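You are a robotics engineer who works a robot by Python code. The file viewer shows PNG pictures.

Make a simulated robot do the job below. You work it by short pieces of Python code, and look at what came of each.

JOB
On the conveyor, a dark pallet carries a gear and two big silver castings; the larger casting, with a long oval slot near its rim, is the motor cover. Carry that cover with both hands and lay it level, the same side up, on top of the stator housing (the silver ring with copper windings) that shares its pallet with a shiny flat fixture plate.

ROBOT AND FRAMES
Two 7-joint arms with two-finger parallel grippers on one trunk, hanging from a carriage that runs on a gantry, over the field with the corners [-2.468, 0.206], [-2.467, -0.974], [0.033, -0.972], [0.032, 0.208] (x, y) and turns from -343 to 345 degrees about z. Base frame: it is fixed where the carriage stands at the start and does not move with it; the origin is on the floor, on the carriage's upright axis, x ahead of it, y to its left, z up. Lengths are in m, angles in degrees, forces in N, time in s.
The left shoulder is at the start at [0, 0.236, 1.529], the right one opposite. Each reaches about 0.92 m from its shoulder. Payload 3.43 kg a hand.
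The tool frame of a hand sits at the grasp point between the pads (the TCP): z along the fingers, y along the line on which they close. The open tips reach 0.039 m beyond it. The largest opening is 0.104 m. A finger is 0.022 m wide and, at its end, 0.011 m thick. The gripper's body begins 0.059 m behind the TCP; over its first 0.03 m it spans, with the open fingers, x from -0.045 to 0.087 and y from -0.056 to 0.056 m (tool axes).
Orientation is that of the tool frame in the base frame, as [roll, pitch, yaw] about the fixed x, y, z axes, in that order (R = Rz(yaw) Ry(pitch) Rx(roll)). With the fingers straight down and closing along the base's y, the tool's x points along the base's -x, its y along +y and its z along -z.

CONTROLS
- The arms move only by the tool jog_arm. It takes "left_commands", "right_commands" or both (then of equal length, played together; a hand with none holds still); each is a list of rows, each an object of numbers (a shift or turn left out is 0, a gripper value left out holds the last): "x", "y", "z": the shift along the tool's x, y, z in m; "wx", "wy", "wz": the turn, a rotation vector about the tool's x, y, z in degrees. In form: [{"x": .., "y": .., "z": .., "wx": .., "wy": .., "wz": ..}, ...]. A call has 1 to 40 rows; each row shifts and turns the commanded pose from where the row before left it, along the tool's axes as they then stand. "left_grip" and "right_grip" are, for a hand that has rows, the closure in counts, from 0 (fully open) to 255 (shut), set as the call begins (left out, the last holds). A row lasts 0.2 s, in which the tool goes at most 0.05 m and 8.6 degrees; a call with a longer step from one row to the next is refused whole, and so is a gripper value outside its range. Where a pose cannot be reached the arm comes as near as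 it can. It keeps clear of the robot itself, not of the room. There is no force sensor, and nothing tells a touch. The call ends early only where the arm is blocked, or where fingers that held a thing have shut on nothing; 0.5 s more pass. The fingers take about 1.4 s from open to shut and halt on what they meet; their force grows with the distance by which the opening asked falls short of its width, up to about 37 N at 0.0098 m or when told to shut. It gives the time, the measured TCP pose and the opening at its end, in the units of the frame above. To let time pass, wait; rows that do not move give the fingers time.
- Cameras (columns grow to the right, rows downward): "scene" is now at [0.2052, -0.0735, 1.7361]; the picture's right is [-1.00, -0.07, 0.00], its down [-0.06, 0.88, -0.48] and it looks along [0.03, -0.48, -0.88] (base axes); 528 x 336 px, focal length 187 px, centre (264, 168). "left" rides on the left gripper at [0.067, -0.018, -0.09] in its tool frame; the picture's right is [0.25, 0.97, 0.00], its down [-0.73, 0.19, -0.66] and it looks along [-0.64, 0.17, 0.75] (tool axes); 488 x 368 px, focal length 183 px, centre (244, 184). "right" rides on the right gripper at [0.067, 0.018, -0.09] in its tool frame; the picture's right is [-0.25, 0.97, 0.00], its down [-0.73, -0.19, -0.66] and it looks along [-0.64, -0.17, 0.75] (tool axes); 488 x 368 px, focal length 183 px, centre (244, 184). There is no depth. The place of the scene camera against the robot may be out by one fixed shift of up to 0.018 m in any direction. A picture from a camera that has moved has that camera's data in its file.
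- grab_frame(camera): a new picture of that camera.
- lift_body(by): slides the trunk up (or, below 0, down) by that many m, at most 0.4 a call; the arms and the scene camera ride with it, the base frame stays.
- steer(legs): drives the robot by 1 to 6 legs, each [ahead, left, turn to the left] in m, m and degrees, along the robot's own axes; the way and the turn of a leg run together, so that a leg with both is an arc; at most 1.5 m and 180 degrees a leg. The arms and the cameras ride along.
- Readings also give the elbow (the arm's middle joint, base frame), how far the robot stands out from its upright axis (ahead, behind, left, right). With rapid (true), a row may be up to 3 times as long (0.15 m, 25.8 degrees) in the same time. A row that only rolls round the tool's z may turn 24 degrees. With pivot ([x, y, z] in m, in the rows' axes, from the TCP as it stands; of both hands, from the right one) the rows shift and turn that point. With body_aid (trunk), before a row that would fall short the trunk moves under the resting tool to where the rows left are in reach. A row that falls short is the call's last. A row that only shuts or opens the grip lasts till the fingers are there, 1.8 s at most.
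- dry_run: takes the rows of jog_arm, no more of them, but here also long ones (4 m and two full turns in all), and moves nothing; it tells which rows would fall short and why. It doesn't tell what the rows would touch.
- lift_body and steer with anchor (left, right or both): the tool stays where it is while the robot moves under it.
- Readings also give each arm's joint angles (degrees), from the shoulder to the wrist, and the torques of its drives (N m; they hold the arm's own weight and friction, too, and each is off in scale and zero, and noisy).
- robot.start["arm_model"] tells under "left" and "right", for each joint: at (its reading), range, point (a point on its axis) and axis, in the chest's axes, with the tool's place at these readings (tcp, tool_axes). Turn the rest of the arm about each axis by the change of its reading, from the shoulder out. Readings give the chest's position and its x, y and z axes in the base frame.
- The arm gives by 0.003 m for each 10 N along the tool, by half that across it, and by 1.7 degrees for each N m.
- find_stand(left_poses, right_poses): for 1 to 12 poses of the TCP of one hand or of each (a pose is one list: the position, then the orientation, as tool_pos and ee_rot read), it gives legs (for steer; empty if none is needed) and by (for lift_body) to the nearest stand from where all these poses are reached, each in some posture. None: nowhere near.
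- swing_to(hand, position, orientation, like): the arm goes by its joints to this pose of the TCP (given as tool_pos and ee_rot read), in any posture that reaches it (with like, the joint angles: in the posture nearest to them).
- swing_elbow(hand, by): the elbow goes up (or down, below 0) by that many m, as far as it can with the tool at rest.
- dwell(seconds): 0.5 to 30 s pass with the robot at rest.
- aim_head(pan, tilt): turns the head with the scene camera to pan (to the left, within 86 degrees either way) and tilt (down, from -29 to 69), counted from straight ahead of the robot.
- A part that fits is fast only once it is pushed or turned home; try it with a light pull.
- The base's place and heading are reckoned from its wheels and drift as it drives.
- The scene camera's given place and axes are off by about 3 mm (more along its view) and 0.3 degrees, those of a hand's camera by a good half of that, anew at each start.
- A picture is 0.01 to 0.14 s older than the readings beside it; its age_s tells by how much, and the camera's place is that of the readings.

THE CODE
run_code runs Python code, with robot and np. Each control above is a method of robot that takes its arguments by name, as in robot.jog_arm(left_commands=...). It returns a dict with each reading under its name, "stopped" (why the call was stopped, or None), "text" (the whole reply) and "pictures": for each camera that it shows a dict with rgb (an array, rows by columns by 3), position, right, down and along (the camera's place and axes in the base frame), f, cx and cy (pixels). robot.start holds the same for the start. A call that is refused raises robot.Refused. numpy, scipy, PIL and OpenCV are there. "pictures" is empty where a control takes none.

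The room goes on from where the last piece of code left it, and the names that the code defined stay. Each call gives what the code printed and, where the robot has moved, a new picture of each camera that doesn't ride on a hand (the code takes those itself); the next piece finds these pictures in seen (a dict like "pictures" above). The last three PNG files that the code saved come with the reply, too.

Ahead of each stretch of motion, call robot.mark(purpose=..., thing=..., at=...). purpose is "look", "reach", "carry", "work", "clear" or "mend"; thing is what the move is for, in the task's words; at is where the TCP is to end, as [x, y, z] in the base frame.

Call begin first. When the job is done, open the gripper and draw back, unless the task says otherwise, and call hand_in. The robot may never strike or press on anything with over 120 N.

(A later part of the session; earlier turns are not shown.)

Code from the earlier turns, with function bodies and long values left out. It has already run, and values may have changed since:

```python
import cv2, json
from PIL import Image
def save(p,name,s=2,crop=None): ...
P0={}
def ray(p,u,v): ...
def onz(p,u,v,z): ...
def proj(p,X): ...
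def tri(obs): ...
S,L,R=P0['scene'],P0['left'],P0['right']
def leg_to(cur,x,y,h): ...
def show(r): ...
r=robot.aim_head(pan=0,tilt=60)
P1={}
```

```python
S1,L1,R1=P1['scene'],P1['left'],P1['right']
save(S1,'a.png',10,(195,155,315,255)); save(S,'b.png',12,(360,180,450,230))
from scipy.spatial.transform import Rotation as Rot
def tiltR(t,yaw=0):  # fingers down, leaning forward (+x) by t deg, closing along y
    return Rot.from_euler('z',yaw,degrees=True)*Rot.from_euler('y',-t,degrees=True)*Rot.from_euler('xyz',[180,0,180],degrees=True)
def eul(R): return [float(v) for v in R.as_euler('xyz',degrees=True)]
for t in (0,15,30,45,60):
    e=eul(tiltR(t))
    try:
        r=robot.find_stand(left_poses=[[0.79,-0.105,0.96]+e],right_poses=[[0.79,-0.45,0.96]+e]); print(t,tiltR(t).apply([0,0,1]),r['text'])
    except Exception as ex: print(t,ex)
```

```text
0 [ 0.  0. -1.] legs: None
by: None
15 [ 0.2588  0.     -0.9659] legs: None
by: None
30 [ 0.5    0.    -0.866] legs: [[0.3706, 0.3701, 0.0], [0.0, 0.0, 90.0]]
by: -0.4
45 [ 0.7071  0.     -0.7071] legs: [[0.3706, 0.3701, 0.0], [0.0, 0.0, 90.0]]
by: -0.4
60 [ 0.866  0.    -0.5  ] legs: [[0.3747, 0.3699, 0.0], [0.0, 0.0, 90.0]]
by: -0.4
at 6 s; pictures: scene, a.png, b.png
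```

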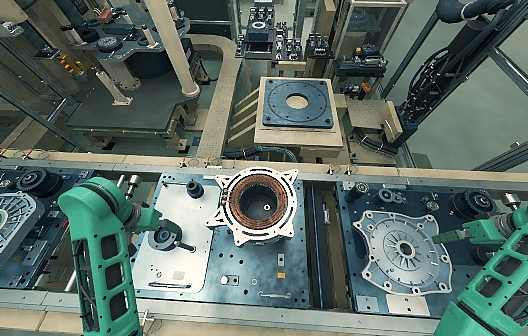

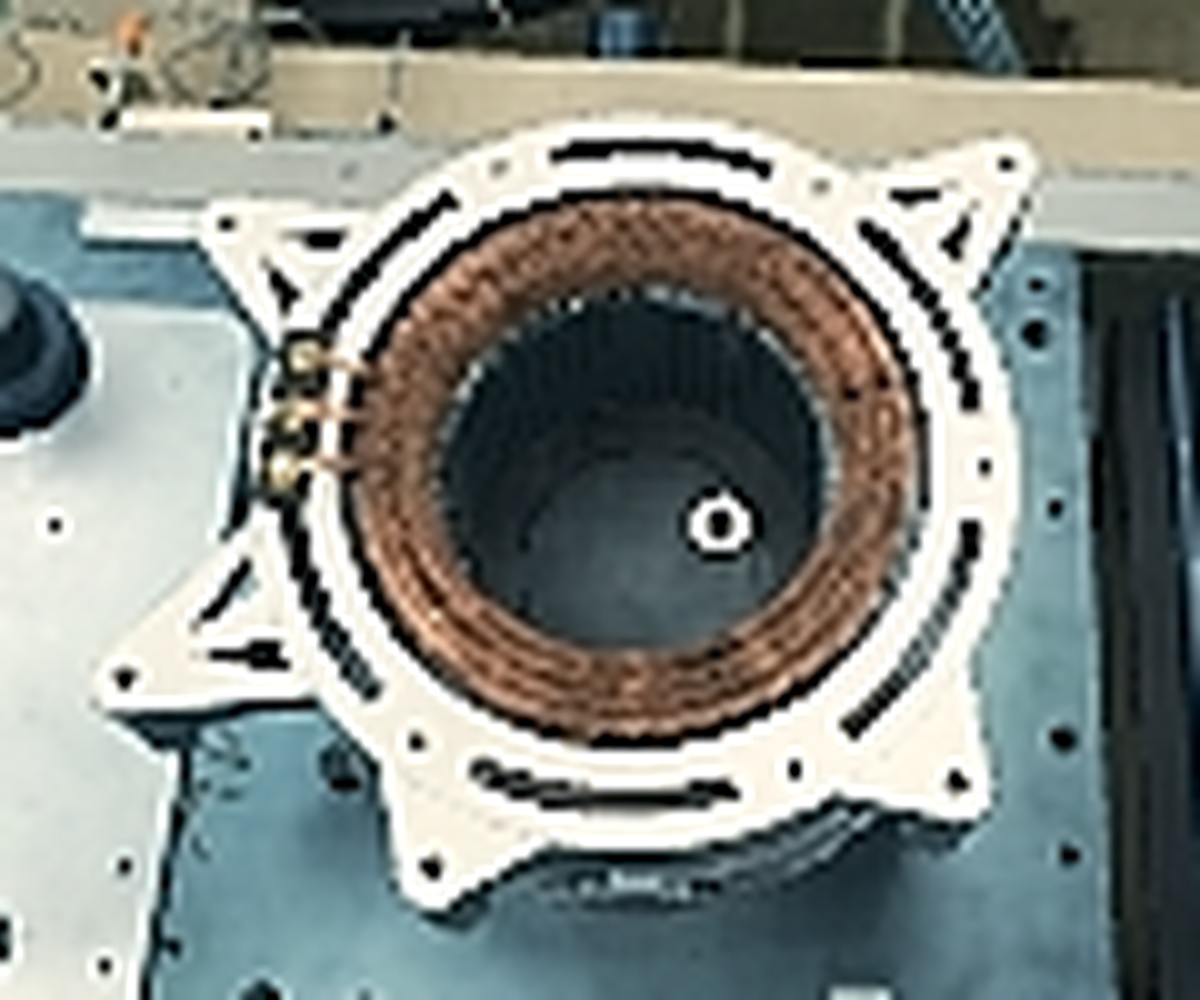

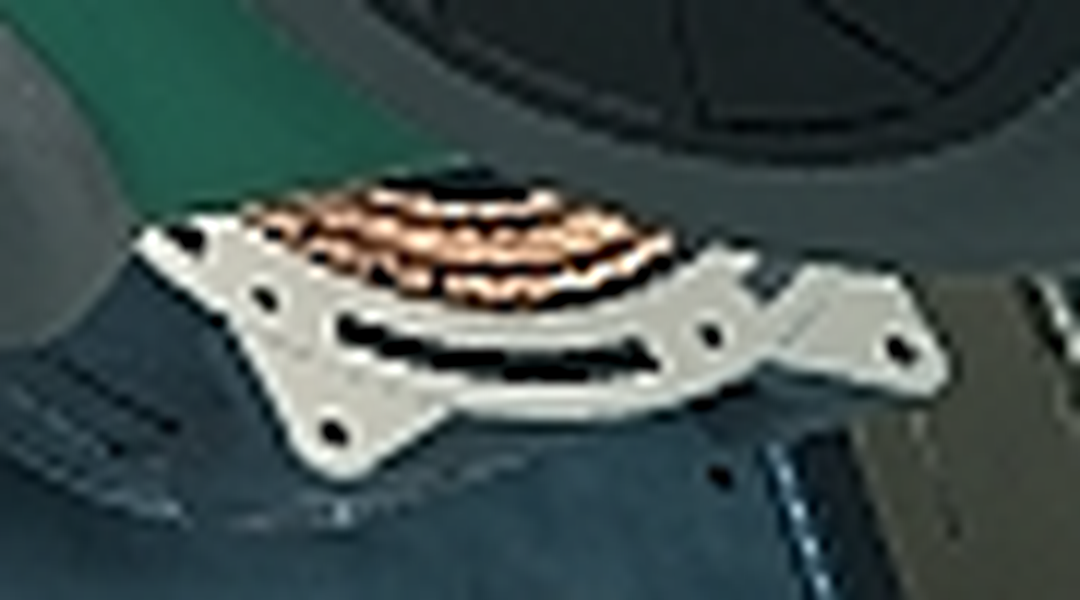

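```python
a=lambda u,v:(S1,195+u/10-.5,155+v/10-.5)
b=lambda u,v:(S,360+u/12-.5,180+v/12-.5)
l=lambda u,v:(L1,u/3-.5,v/3-.5)
for off in (0,.5):
  f=lambda o:(o[0],o[1]+off,o[2]+off)
  for n,obs in dict(earA=[a(432,868),b(335,433)],earA_l=[a(432,868),l(10,45)],earB=[a(957,780),b(900,350)],h1=[a(416,741),b(264,297)],h1l=[a(416,741),l(110,212)],h2=[a(795,769),b(711,336)],earC=[a(124,677),l(436,348)],earD=[a(225,222),l(439,629)],
    pal=[(S1,694/3-.5,768/3-.5),l(415,14)],pal2=[(S1,663/3-.5,766/3-.5),l(501,49)],pal2s=[(S1,663/3-.5,766/3-.5),(S,1038/3-.5,696/3-.5)]).items():
    print(n,tri([f(o) for o in obs]))
AM=robot.start['arm_model']
def fk(side,q,pts=False):
    m=AM[side]; Rm=np.eye(3); t=np.zeros(3); out=[]
    for i in range(7):
        p=np.array(m['point'][i]); ax=np.array(m['axis'][i]); ax=ax/np.linalg.norm(ax)
        out.append(Rm@p+t)
        Ri=Rot.from_rotvec(ax*np.radians(q[i]-m['at'][i])).as_matrix()
        t=t+Rm@(p-Ri@p); Rm=Rm@Ri
    P=Rm@np.array(m['tcp'])+t; T=Rm@np.array(m['tool_axes']).T
    return (P,T,np.array(out)) if pts else (P,T)
from scipy.optimize import least_squares
def ik(side,P,T,q0=None):
    m=AM[side]; rg=np.array(m['range']); q0=np.array(m['at'] if q0 is None else q0,float)
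    def res(q):
        p,t=fk(side,q); return np.r_[(p-P)*100,Rot.from_matrix(t.T@T).as_rotvec()*20,(q-q0)*1e-3]
    s=least_squares(res,np.clip(q0,rg[:,0]+.1,rg[:,1]-.1),bounds=(rg[:,0],rg[:,1])); return s.x,np.linalg.norm(s.fun[:3])/100,np.degrees(np.linalg.norm(s.fun[3:6])/20)
for cz in (1.45,1.35,1.25,1.15):
  for t in (20,30,40,50,60,75):
    q,e,er=ik('left',np.array([0.76,0.175,0.96-cz]),tiltR(t).as_matrix())
    print(cz,t,np.round(q),round(e,4),round(er,1),'elbow z',round(fk('left',q,1)[2][3][2]+cz,3))
```

```text
earA (array([-0.2439, -0.2854,  1.0334]), [array([ 0., -0.]), array([0., 0.])])
earA_l (array([-0.2426, -0.2859,  1.0228]), [array([0. , 0.3]), array([0.5, 1.4])])
earB (array([-0.4302, -0.3256,  1.0329]), [array([0. , 0.1]), array([-0. , -0.1])])
h1 (array([-0.2324, -0.3288,  1.0324]), [array([ 0., -0.]), array([0., 0.])])
h1l (array([-0.231 , -0.3303,  1.0223]), [array([0. , 0.2]), array([0.2, 0.7])])
h2 (array([-0.3714, -0.3261,  1.0331]), [array([0. , 0.1]), array([-0. , -0.1])])
earC (array([-0.1169, -0.3483,  1.0195]), [array([0. , 0.1]), array([0.1, 0.5])])
earD (array([-0.1203, -0.5426,  1.0218]), [array([-0. , -0.1]), array([-0.1, -0.1])])
pal (array([-0.1942, -0.2519,  0.84  ]), [array([-0.1,  0.5]), array([-0. ,  1.6])])
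pal2 (array([-0.1487, -0.2521,  0.8396]), [array([-0.1,  0.5]), array([-0.1,  1.5])])
pal2s (array([-0.1518, -0.2528,  0.854 ]), [array([0., 0.]), array([-0., -0.])])
earA (array([-0.2458, -0.2839,  1.0327]), [array([ 0., -0.]), array([-0., -0.])])
earA_l (array([-0.2441, -0.2857,  1.0208]), [array([ 0., -0.]), array([-0., -0.])])
earB (array([-0.432 , -0.3241,  1.0321]), [array([0. , 0.1]), array([-0. , -0.1])])
h1 (array([-0.2344, -0.3273,  1.0317]), [array([ 0., -0.]), array([-0., -0.])])
h1l (array([-0.2324, -0.3303,  1.0203]), [array([-0. , -0.2]), array([-0.3, -0.6])])
h2 (array([-0.3733, -0.3245,  1.0323]), [array([0. , 0.1]), array([-0. , -0.1])])
earC (array([-0.1177, -0.3486,  1.0169]), [array([-0.1, -0.3]), array([-0.2, -0.7])])
earD (array([-0.1208, -0.5426,  1.0208]), [array([-0.4, -0.4]), array([-0.7, -1.1])])
pal (array([-0.1957, -0.2516,  0.8342]), [array([-0. ,  0.2]), array([-0. ,  0.7])])
pal2 (array([-0.1498, -0.2519,  0.8329]), [array([-0. ,  0.2]), array([-0. ,  0.6])])
pal2s (array([-0.1541, -0.251 ,  0.8531]), [array([0., 0.]), array([-0., -0.])])
1.45 20 [ -5.  66. -13.  19. 163.  54. 172.] 0.027 5.4 elbow z 1.318
1.45 30 [ -5.  61. -13.  26. 164.  50. 172.] 0.015 2.1 elbow z 1.292
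1.45 40 [ -5.  52. -13.  39. 164.  46. 172.] 0.0115 3.5 elbow z 1.249
1.45 50 [ -5.  45. -13.  48. 164.  40. 172.] 0.0153 7.1 elbow z 1.219
1.45 60 [ -5.  40. -13.  54. 164.  33. 172.] 0.0206 11.8 elbow z 1.201
1.45 75 [ -5.  36. -13.  57. 164.  21. 172.] 0.0288 19.8 elbow z 1.184
1.35 20 [ -5.  74. -13.  19. 159.  69. 167.] 0.0049 1.2 elbow z 1.262
1.35 30 [ -5.  50.   8.  32. 158.  70. 167.] 0.0 0.0 elbow z 1.19
1.35 40 [ -6.  37.  15.  40. 159.  61. 171.] 0.0 0.0 elbow z 1.151
1.35 50 [ -5.  42. -13.  65. 162.  52. 172.] 0.0014 1.3 elbow z 1.108
1.35 60 [ -5.  38. -13.  69. 164.  43. 172.] 0.006 4.7 elbow z 1.091
1.35 75 [ -5.  33. -13.  73. 164.  30. 172.] 0.0149 12.8 elbow z 1.076
1.25 20 [ -5.  65.   4.  27. 151.  91. 158.] 0.0 0.0 elbow z 1.158
1.25 30 [ -5.  47.  17.  38. 152.  86. 160.] 0.0 0.0 elbow z 1.102
1.25 40 [ -6.  35.  23.  46. 155.  76. 164.] 0.0 0.0 elbow z 1.066
1.25 50 [ -6.  27.  26.  52. 157.  64. 169.] 0.0 0.0 elbow z 1.039
1.25 60 [ -6.  38. -12.  80. 159.  55. 172.] 0.0007 0.7 elbow z 0.995
1.25 75 [ -5.  34. -13.  84. 164.  39. 172.] 0.0067 6.3 elbow z 0.978
1.15 20 [ -5.  69.   8.  29. 146. 104. 152.] 0.0 0.0 elbow z 1.093
1.15 30 [ -5.  52.  21.  40. 147.  99. 155.] 0.0 0.0 elbow z 1.038
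1.15 40 [ -6.  40.  27.  48. 150.  90. 159.] 0.0 0.0 elbow z 0.999
1.15 50 [ -6.  31.  31.  54. 153.  78. 164.] 0.0 0.0 elbow z 0.968
1.15 60 [ -6.  24.  32.  59. 156.  65. 169.] 0.0 0.0 elbow z 0.943
1.15 75 [ -5.  37. -13.  91. 162.  48. 172.] 0.0019 2.0 elbow z 0.89
at 6 s; pictures: none, as the robot has not moved
```

```python
print('table',tri([(S,1068/3,272/3),(S1,890/3,303/3)]))
print('pole foot',tri([(S,742/3,240/3),(S1,572/3,275/3)]))
print('frame',tri([(S,362/3,120/3),(S1,135/3,160/3)]))
st=robot.grab_frame(camera='scene')
print(st.keys())
def pose(st,side): return np.array(st[side+'_tool_pos']),Rot.from_euler('xyz',st[side+'_ee_rot'],degrees=True)
def overlay(p,pts,name,s,crop,col=(255,0,0)):
    im=np.array(Image.fromarray(p['rgb'][crop[1]:crop[3],crop[0]:crop[2]]).resize(((crop[2]-crop[0])*s,(crop[3]-crop[1])*s),Image.BICUBIC))
    for u,v in proj(p,np.array(pts)):
        cv2.circle(im,(int((u-crop[0])*s),int((v-crop[1])*s)),3,col,-1)
    if name: Image.fromarray(im).save(name)
    return im
def tips(P,Rr,g): return [P+Rr.apply([x,sy*(g/2+t),0.039]) for x in(-.011,.011) for sy in(-1,1) for t in (0,.011)]
PL=np.array([0.0009,-0.2864,1.1724]);PR=np.array([-0.9,-0.3097,1.1715]);RR=Rot.from_euler('xyz',[180,0,93.2],degrees=True)
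i1=overlay(S1,tips(PL,RR,.104),None,12,(125,200,195,255)); i2=overlay(S1,tips(PR,RR,.104),None,12,(420,205,490,260))
Image.fromarray(np.hstack([i1,i2])).save('a.png')
def ortho(p,z,x0,x1,y0,y1,res=0.0005):
    xs=np.arange(x1,x0,-res); ys=np.arange(y1,y0,-res)   # up = +x, left = +y
    X,Y=np.meshgrid(xs,ys,indexing='ij'); uv=proj(p,np.c_[X.ravel(),Y.ravel(),np.full(X.size,z)])-.5
    return cv2.remap(p['rgb'],uv[:,0].reshape(X.shape).astype('f4'),uv[:,1].reshape(X.shape).astype('f4'),cv2.INTER_CUBIC)
Image.fromarray(ortho(S,0.95,0.6,1.05,-0.6,-0.03)).save('b.png')
Image.fromarray(ortho(S1,1.032,-0.5,-0.08,-0.66,-0.24)).save('c.png')
```

```text
table (array([-0.5754, -1.6582,  0.5013]), [array([0., 0.]), array([0., 0.])])
pole foot (array([ 0.4981, -1.7778,  0.4708]), [array([0. , 0.3]), array([-0.1, -0.3])])
frame (array([ 1.4613, -1.6031,  0.9125]), [array([-0.1, -0.3]), array([0.1, 0.3])])
dict_keys(['stopped', 'text', 'taken', 'pictures'])
at 6 s; pictures: a.png, b.png, c.png
```

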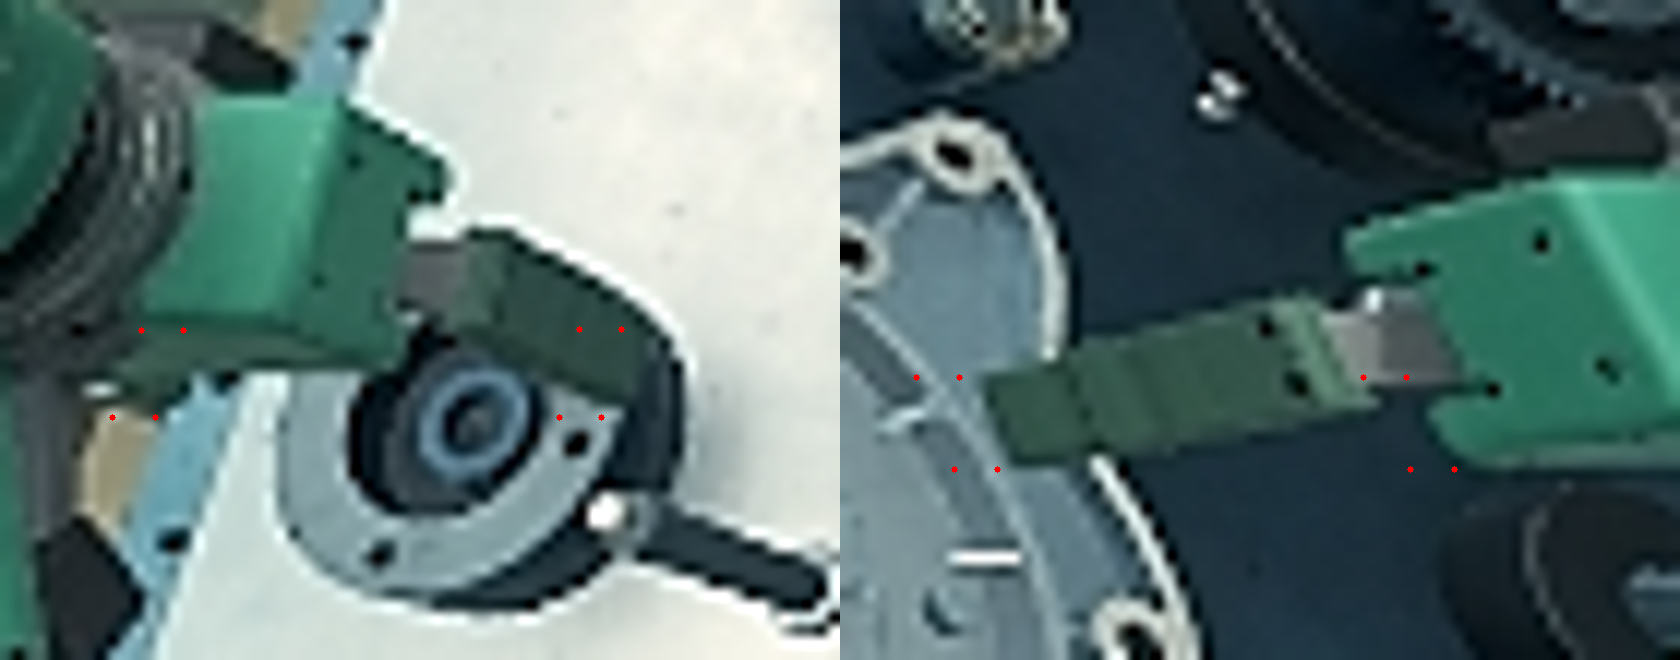

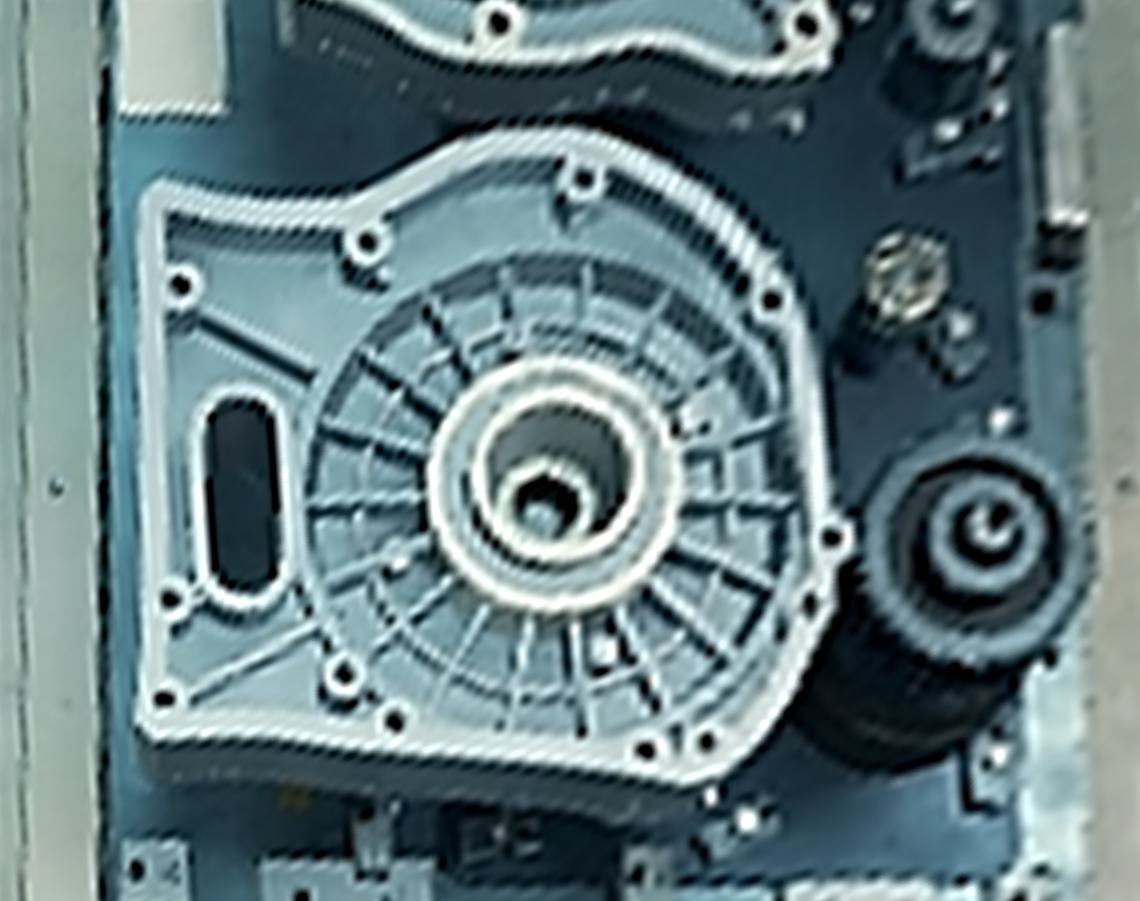

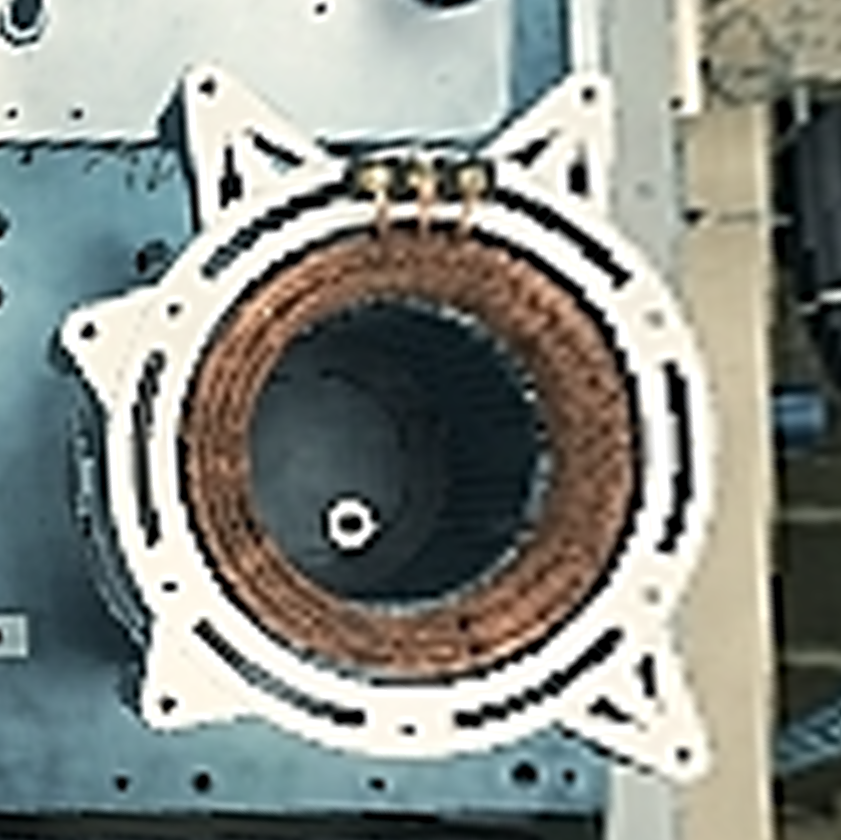

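```python
def grab(cs=('scene','left','right'),s=3):
    out={}
    for c in cs:
        p=robot.grab_frame(camera=c)['pictures'][c]; out[c]=p
        if s: save(p,c+'.png',s)
    return out
robot.mark(purpose='reach',thing='motor cover',at=[0.42,0.06,1.17])
cur=robot.steer(legs=[leg_to([-0.3559,0.0914,-87.0],0.025,-0.275,0)]); show(cur); print(cur['stopped'])
P2=grab()
```

```text
clock: 10.5
left_tool_pos: [0.4101, 0.0897, 1.1721]
left_ee_rot: [180.0, 0.0, -178.2]
left_finger_gap: 0.1041
left_joint angles: [14.3, -24.7, 58.1, 80.5, 117.3, 151.1, 102.9]
left_joint torques: [-0.8, 6.92, 10.93, 8.93, -0.14, 0.03, 0.03]
left_elbow: [0.0648, -0.0097, 1.2647]
right_tool_pos: [0.4092, -0.8135, 1.1718]
right_ee_rot: [-180.0, 0.0, -178.1]
right_finger_gap: 0.1039
right_joint angles: [41.4, 14.9, 10.4, 92.8, 105.8, 163.9, 64.4]
right_joint torques: [-1.15, 14.58, 14.49, 7.79, -0.06, 0.06, 0.33]
right_elbow: [0.1421, -0.587, 1.243]
trunk travel left (down, up): [-0.542, 0.098]
robot x, y, heading: [0.0221, -0.2592, 1.6]
stands out: [0.455, 0.148, 0.404, 0.629]
chest position: [0.0223, -0.2614, 1.5277]
chest axes: [[0.9995, 0.0311, -0.0002], [-0.0311, 0.9995, 0.0], [0.0002, 0.0, 1.0]]
head pan, tilt: [0.0, 59.9]
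cut short: leg 1
None
at 10 s; pictures: scene, scene.png, left.png, right.png
```

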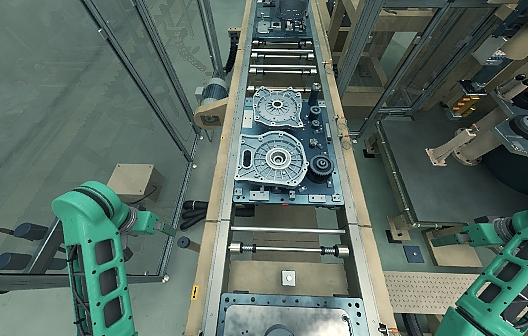

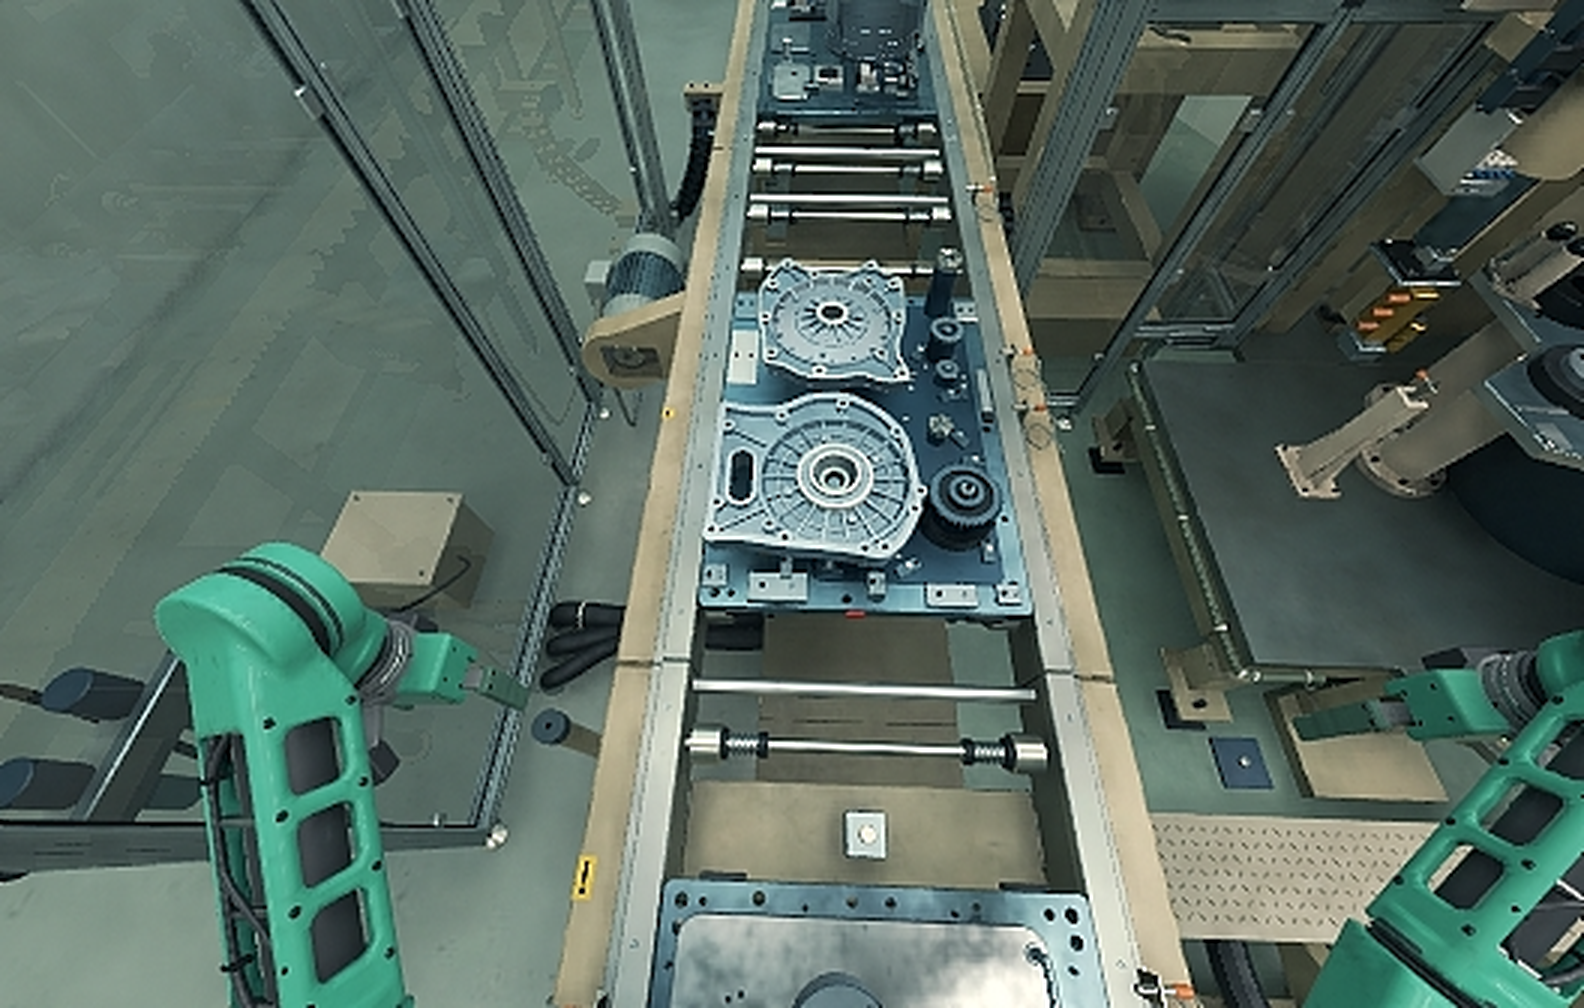

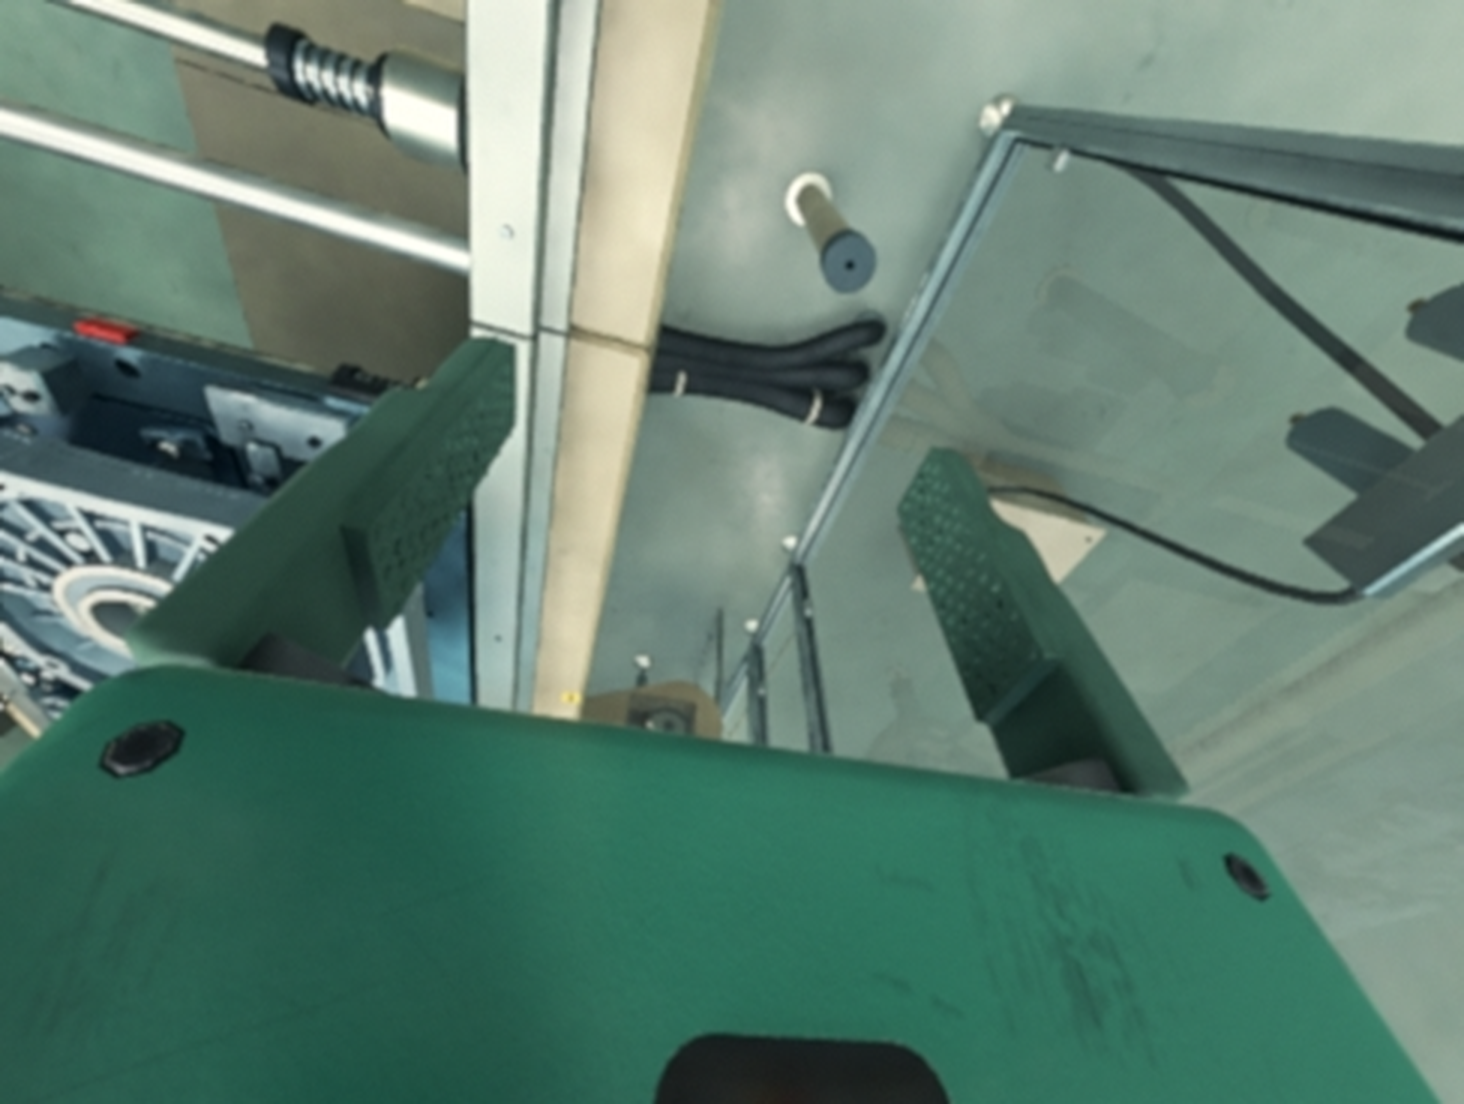

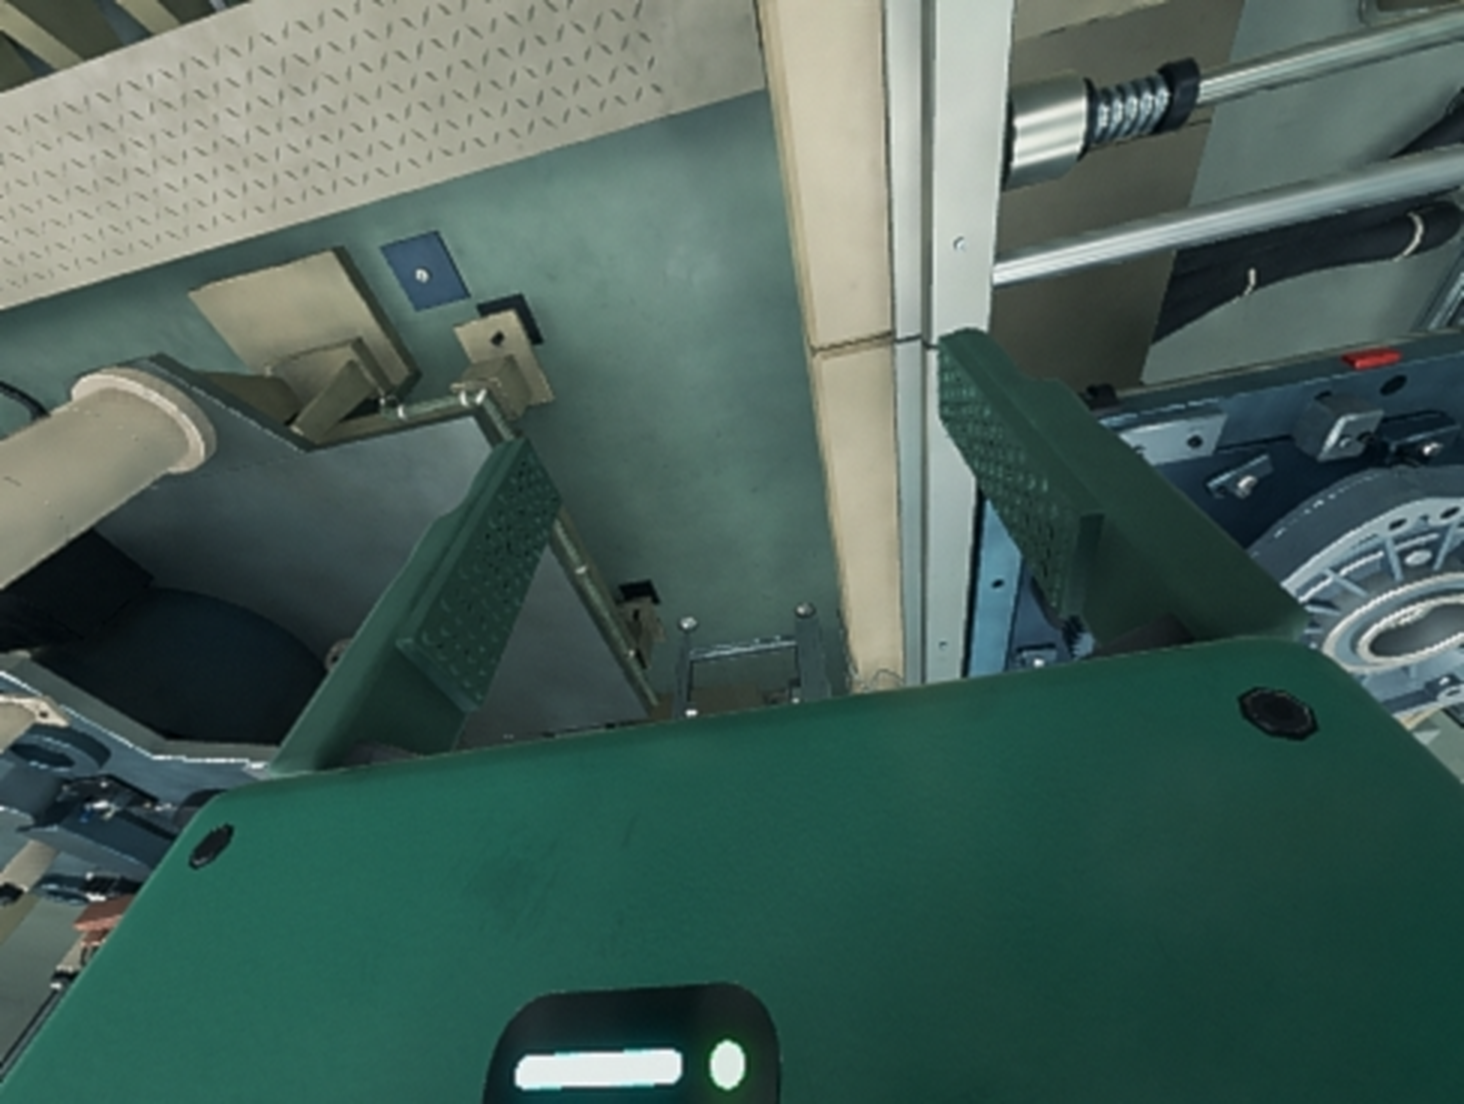

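```python
S2,L2,R2=P2['scene'],P2['left'],P2['right']
save(S2,'a.png',12,(228,120,345,200))
Image.fromarray(ortho(S2,0.95,0.6,1.05,-0.6,-0.03)).save('b.png')
def flipR(t,yaw=0,roll=0): # camera on the upper/forward side
    return Rot.from_euler('z',yaw,degrees=True)*Rot.from_euler('x',roll,degrees=True)*Rot.from_euler('y',-t,degrees=True)*Rot.from_euler('xyz',[180,0,0],degrees=True)
for cz in (1.45,1.40,1.35,1.30):
  for t in (20,30,40,50):
    for side,y,q0 in (('left',0.15,[-5,50,15,30,158,70,-10]),('right',-0.2,[-5,50,15,30,158,70,-10])):
      q,e,er=ik(side,np.array([0.765,y,0.965-cz]),flipR(t).as_matrix(),q0)
      print(cz,t,side,np.round(q),round(e,4),round(er,1),'elbow z',round(fk(side,q,1)[2][3][2]+cz,3))
```

```text
1.45 20 left [ -7.  67. -13.  19. 163.  54.  -6.] 0.0303 6.1 elbow z 1.32
1.45 20 right [ -3.  67. -13.  19. 164.  55. -11.] 0.0277 5.5 elbow z 1.319
1.45 30 left [ -7.  65. -13.  19. 163.  45.  -1.] 0.0159 2.7 elbow z 1.312
1.45 30 right [ -3.  65. -13.  20. 164.  46.  -6.] 0.0132 2.2 elbow z 1.309
1.45 40 left [ -8.  63. -13.  19. 161.  34.   6.] 0.0029 0.4 elbow z 1.301
1.45 40 right [ -4.  59. -13.  26. 164.  38.  -2.] 0.0011 1.0 elbow z 1.28
1.45 50 left [ -8.  47.  -1.  27. 157.  27.  13.] 0.0 0.0 elbow z 1.252
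1.45 50 right [ -4.  46.  17.   2. 164.  17.   9.] 0.0002 0.3 elbow z 1.297
1.4 20 left [ -7.  71. -13.  19. 161.  62.  -8.] 0.0176 4.0 elbow z 1.292
1.4 20 right [ -3.  71. -13.  19. 162.  62. -13.] 0.0151 3.4 elbow z 1.292
1.4 30 left [ -7.  69. -13.  19. 161.  53.  -4.] 0.0017 0.3 elbow z 1.284
1.4 30 right [ -3.  62.  -4.  20. 163.  55. -11.] 0.0 0.0 elbow z 1.269
1.4 40 left [ -8.  45.   8.  30. 159.  50.  -2.] 0.0 0.0 elbow z 1.216
1.4 40 right [ -3.  42.  10.  32. 164.  51.  -9.] 0.0 0.0 elbow z 1.209
1.4 50 left [ -8.  36.  10.  38. 159.  40.   4.] 0.0 0.0 elbow z 1.183
1.4 50 right [ -4.  43. -11.  54. 164.  42.  -5.] 0.0002 0.3 elbow z 1.165
1.35 20 left [ -7.  75. -13.  19. 158.  69. -11.] 0.0083 2.0 elbow z 1.265
1.35 20 right [ -3.  75. -13.  19. 160.  70. -16.] 0.0059 1.5 elbow z 1.265
1.35 30 left [ -7.  53.   9.  25. 157.  67.  -9.] 0.0 0.0 elbow z 1.21
1.35 30 right [ -3.  50.  11.  27. 159.  68. -15.] 0.0 0.0 elbow z 1.201
1.35 40 left [ -8.  39.  15.  37. 157.  60.  -6.] 0.0 0.0 elbow z 1.161
1.35 40 right [ -3.  37.  16.  38. 161.  61. -12.] 0.0 0.0 elbow z 1.156
1.35 50 left [ -8.  32.  15.  44. 158.  49.  -1.] 0.0 0.0 elbow z 1.13
1.35 50 right [ -3.  30.  16.  46. 163.  49.  -8.] 0.0 0.0 elbow z 1.126
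1.3 20 left [ -7.  79. -13.  19. 156.  76. -14.] 0.0019 0.5 elbow z 1.238
1.3 20 right [ -3.  74.  -6.  18. 157.  78. -19.] 0.0 0.0 elbow z 1.231
1.3 30 left [ -7.  49.  16.  29. 155.  76. -13.] 0.0 0.0 elbow z 1.161
1.3 30 right [ -3.  47.  18.  30. 157.  77. -18.] 0.0 0.0 elbow z 1.155
1.3 40 left [ -8.  37.  20.  40. 155.  68. -10.] 0.0 0.0 elbow z 1.116
1.3 40 right [ -3.  36.  21.  42. 159.  69. -15.] 0.0 0.0 elbow z 1.111
1.3 50 left [ -8.  30.  20.  49. 156.  57.  -5.] 0.0 0.0 elbow z 1.084
1.3 50 right [ -3.  29.  20.  50. 161.  57. -11.] 0.0 0.0 elbow z 1.08
at 10 s; pictures: a.png, b.png
```

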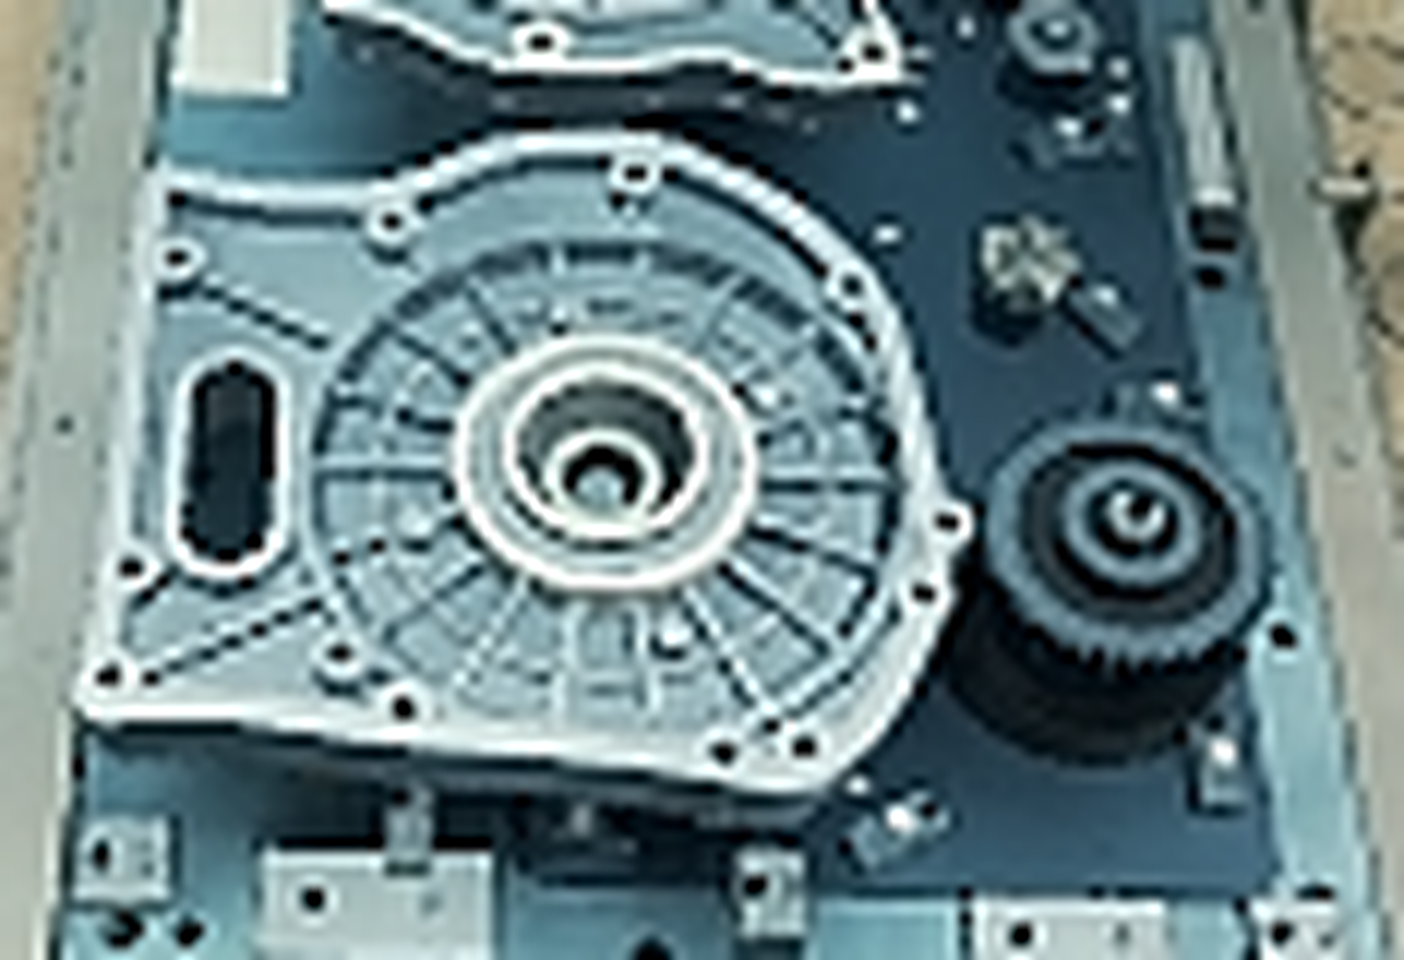

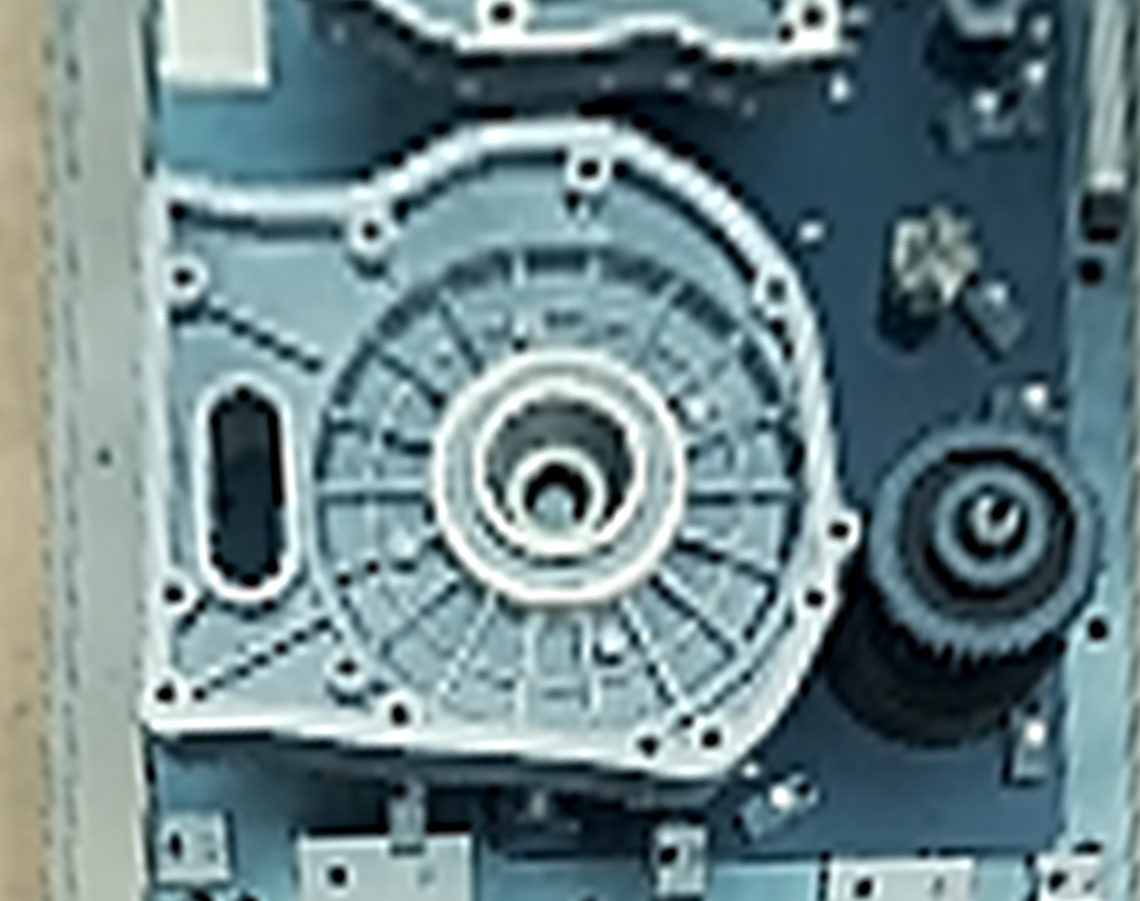

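```python
def rows_from(P0_,R0_,poses):
    rows=[];p,r=P0_,R0_
    for P,Rr in poses:
        d=r.inv().apply(P-p); w=(r.inv()*Rr).as_rotvec(degrees=True)
        rows.append(dict(x=float(d[0]),y=float(d[1]),z=float(d[2]),wx=float(w[0]),wy=float(w[1]),wz=float(w[2]))); p,r=P,Rr
    return rows
def ease(n,a=0.25):
    t=(np.arange(n)+.5)/n; v=np.minimum(1,np.minimum(t,1-t)/a); s=np.cumsum(v); return s/s[-1]
def chest(st): return np.array(st['chest position']),np.array(st['chest axes']).T
def simq(st,side,poses,dz=0):
    c,C=chest(st); c=c+[0,0,dz]; q=st[side+'_joint angles']; out=[]
    for P,Rr in poses:
        q,e,er=ik(side,C.T@(P-c),C.T@Rr.as_matrix(),q); out.append(np.r_[q,e*1000,er])
    return np.array(out)
goal={'left':(np.array([0.775,-0.118,1.19]),0),'right':(np.array([0.80,-0.435,1.19]),8)}
plans={}
for side in goal:
    P,Rr=pose(cur,side); y0=cur[side+'_ee_rot'][2]
    for ys in (y0,y0+360):
        ps=[(P+(goal[side][0]-P)*s,flipR(30*s,ys+(goal[side][1]-ys)*s)) for s in ease(28,.18)]
        Q=simq(cur,side,ps); plans[side,ys>0]=ps
        print(side,ys);print(np.round(Q[3::4]))
```

```text
left -178.2
[[ 12. -18.  57.  75. 113. 156. 114.   0.   0.]
 [  8.   1.  45.  66. 110. 164. 142.   0.   0.]
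 [  6.  28.   9.  75. 118. 164. 172.   8.   6.]
 [  7.  52. -13.  69. 121. 164. 172.  51.  38.]
 [  8.  59. -13.  57. 126. 164. 172. 108.  70.]
 [  9.  64. -13.  52. 132. 164. 172. 171. 100.]
 [  9.  65. -13.  50. 134. 164. 172. 198. 113.]]
left 181.8
[[ 11. -21.  61.  72. 116. 152.  92.   0.   0.]
 [  4.  -7.  63.  52. 114. 149.  70.   0.   0.]
 [ -3.   8.  57.  40. 115. 138.  52.   0.   0.]
 [ -8.  20.  48.  33. 121. 121.  37.   0.   0.]
 [-11.  29.  41.  29. 130. 102.  21.   0.   0.]
 [-11.  39.  31.  25. 146.  82.  -0.   0.   0.]
 [-10.  46.  25.  21. 155.  74. -11.   0.   0.]]
right -178.1
[[ 37.  12.  19.  85. 104. 164.  55.   0.   0.]
 [ 25.  16.  21.  77. 103. 159.  38.   0.   0.]
 [ 14.  23.  18.  71. 109. 145.  27.   0.   0.]
 [  5.  30.  14.  66. 119. 127.  16.   0.   0.]
 [ -0.  36.  10.  60. 132. 107.   3.   0.   0.]
 [ -2.  47.   5.  49. 150.  87. -16.   0.   0.]
 [ -2.  55.   1.  40. 160.  78. -26.   0.   0.]]
right 181.9
[[ 37.  11.  22.  83. 105. 164.  80.   0.   0.]
 [ 28.  15.  32.  64. 108. 164. 120.   0.   0.]
 [ 22.  31.  14.  64. 121. 159. 164.   0.   0.]
 [ 18.  53. -13.  67. 121. 164. 172.  41.  24.]
 [ 16.  60. -13.  57. 126. 164. 172. 102.  58.]
 [ 14.  64. -13.  53. 130. 164. 172. 168.  91.]
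 [ 14.  65. -13.  52. 132. 164. 172. 196. 104.]]
at 10 s; pictures: none, as the robot has not moved
```

```python
rl=rows_from(*pose(cur,'left'),plans['left',True]); rr=rows_from(*pose(cur,'right'),plans['right',False])
print(max(np.linalg.norm([r['wx'],r['wy'],r['wz']]) for r in rl+rr))
print(robot.dry_run(left_commands=rl,right_commands=rr)['text'])
```

```text
8.209754250926329
every row is in reach
at 10 s; pictures: scene
```

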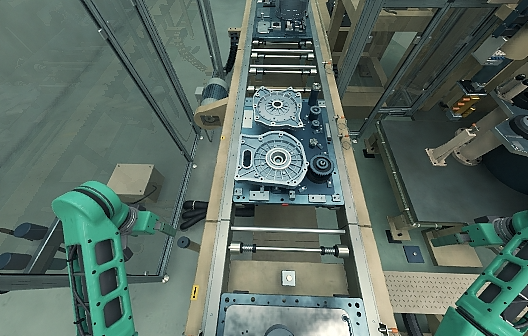

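```python
robot.mark(purpose='reach',thing='motor cover',at=[0.775,-0.118,1.19])
cur=robot.jog_arm(left_commands=rl,right_commands=rr); show(cur)
P3=grab(); st3=cur
```

```text
clock: 16.5
left_tool_pos: [0.7765, -0.1196, 1.1898]
left_ee_rot: [179.7, -29.9, 0.2]
left_finger_gap: 0.1041
left_joint angles: [-9.8, 47.0, 22.8, 22.1, 155.3, 73.3, -11.3]
left_joint torques: [-0.66, 17.83, 13.43, 10.15, -0.07, -0.31, -0.01]
left_elbow: [0.2952, -0.065, 1.4016]
right_tool_pos: [0.8015, -0.4352, 1.1896]
right_ee_rot: [179.9, -30.0, 8.1]
right_finger_gap: 0.1039
right_joint angles: [-2.2, 56.3, -0.9, 39.5, 160.6, 76.6, -25.9]
right_joint torques: [-0.62, 23.87, 18.91, 8.94, -0.1, -0.27, 0.3]
right_elbow: [0.3184, -0.4759, 1.3826]
left joints allow a turn about the tool's z of: [160.0, -180.0]
right joints allow a turn about the tool's z of: [190.0, -150.0]
trunk travel left (down, up): [-0.542, 0.098]
robot x, y, heading: [0.0223, -0.2592, 1.6]
stands out: [0.809, 0.094, 0.318, 0.309]
chest position: [0.0225, -0.261, 1.532]
chest axes: [[0.9995, 0.0313, 0.0], [-0.0313, 0.9995, 0.0001], [0.0, -0.0001, 1.0]]
head pan, tilt: [0.0, 59.9]
at 17 s; pictures: scene, scene.png, left.png, right.png
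```

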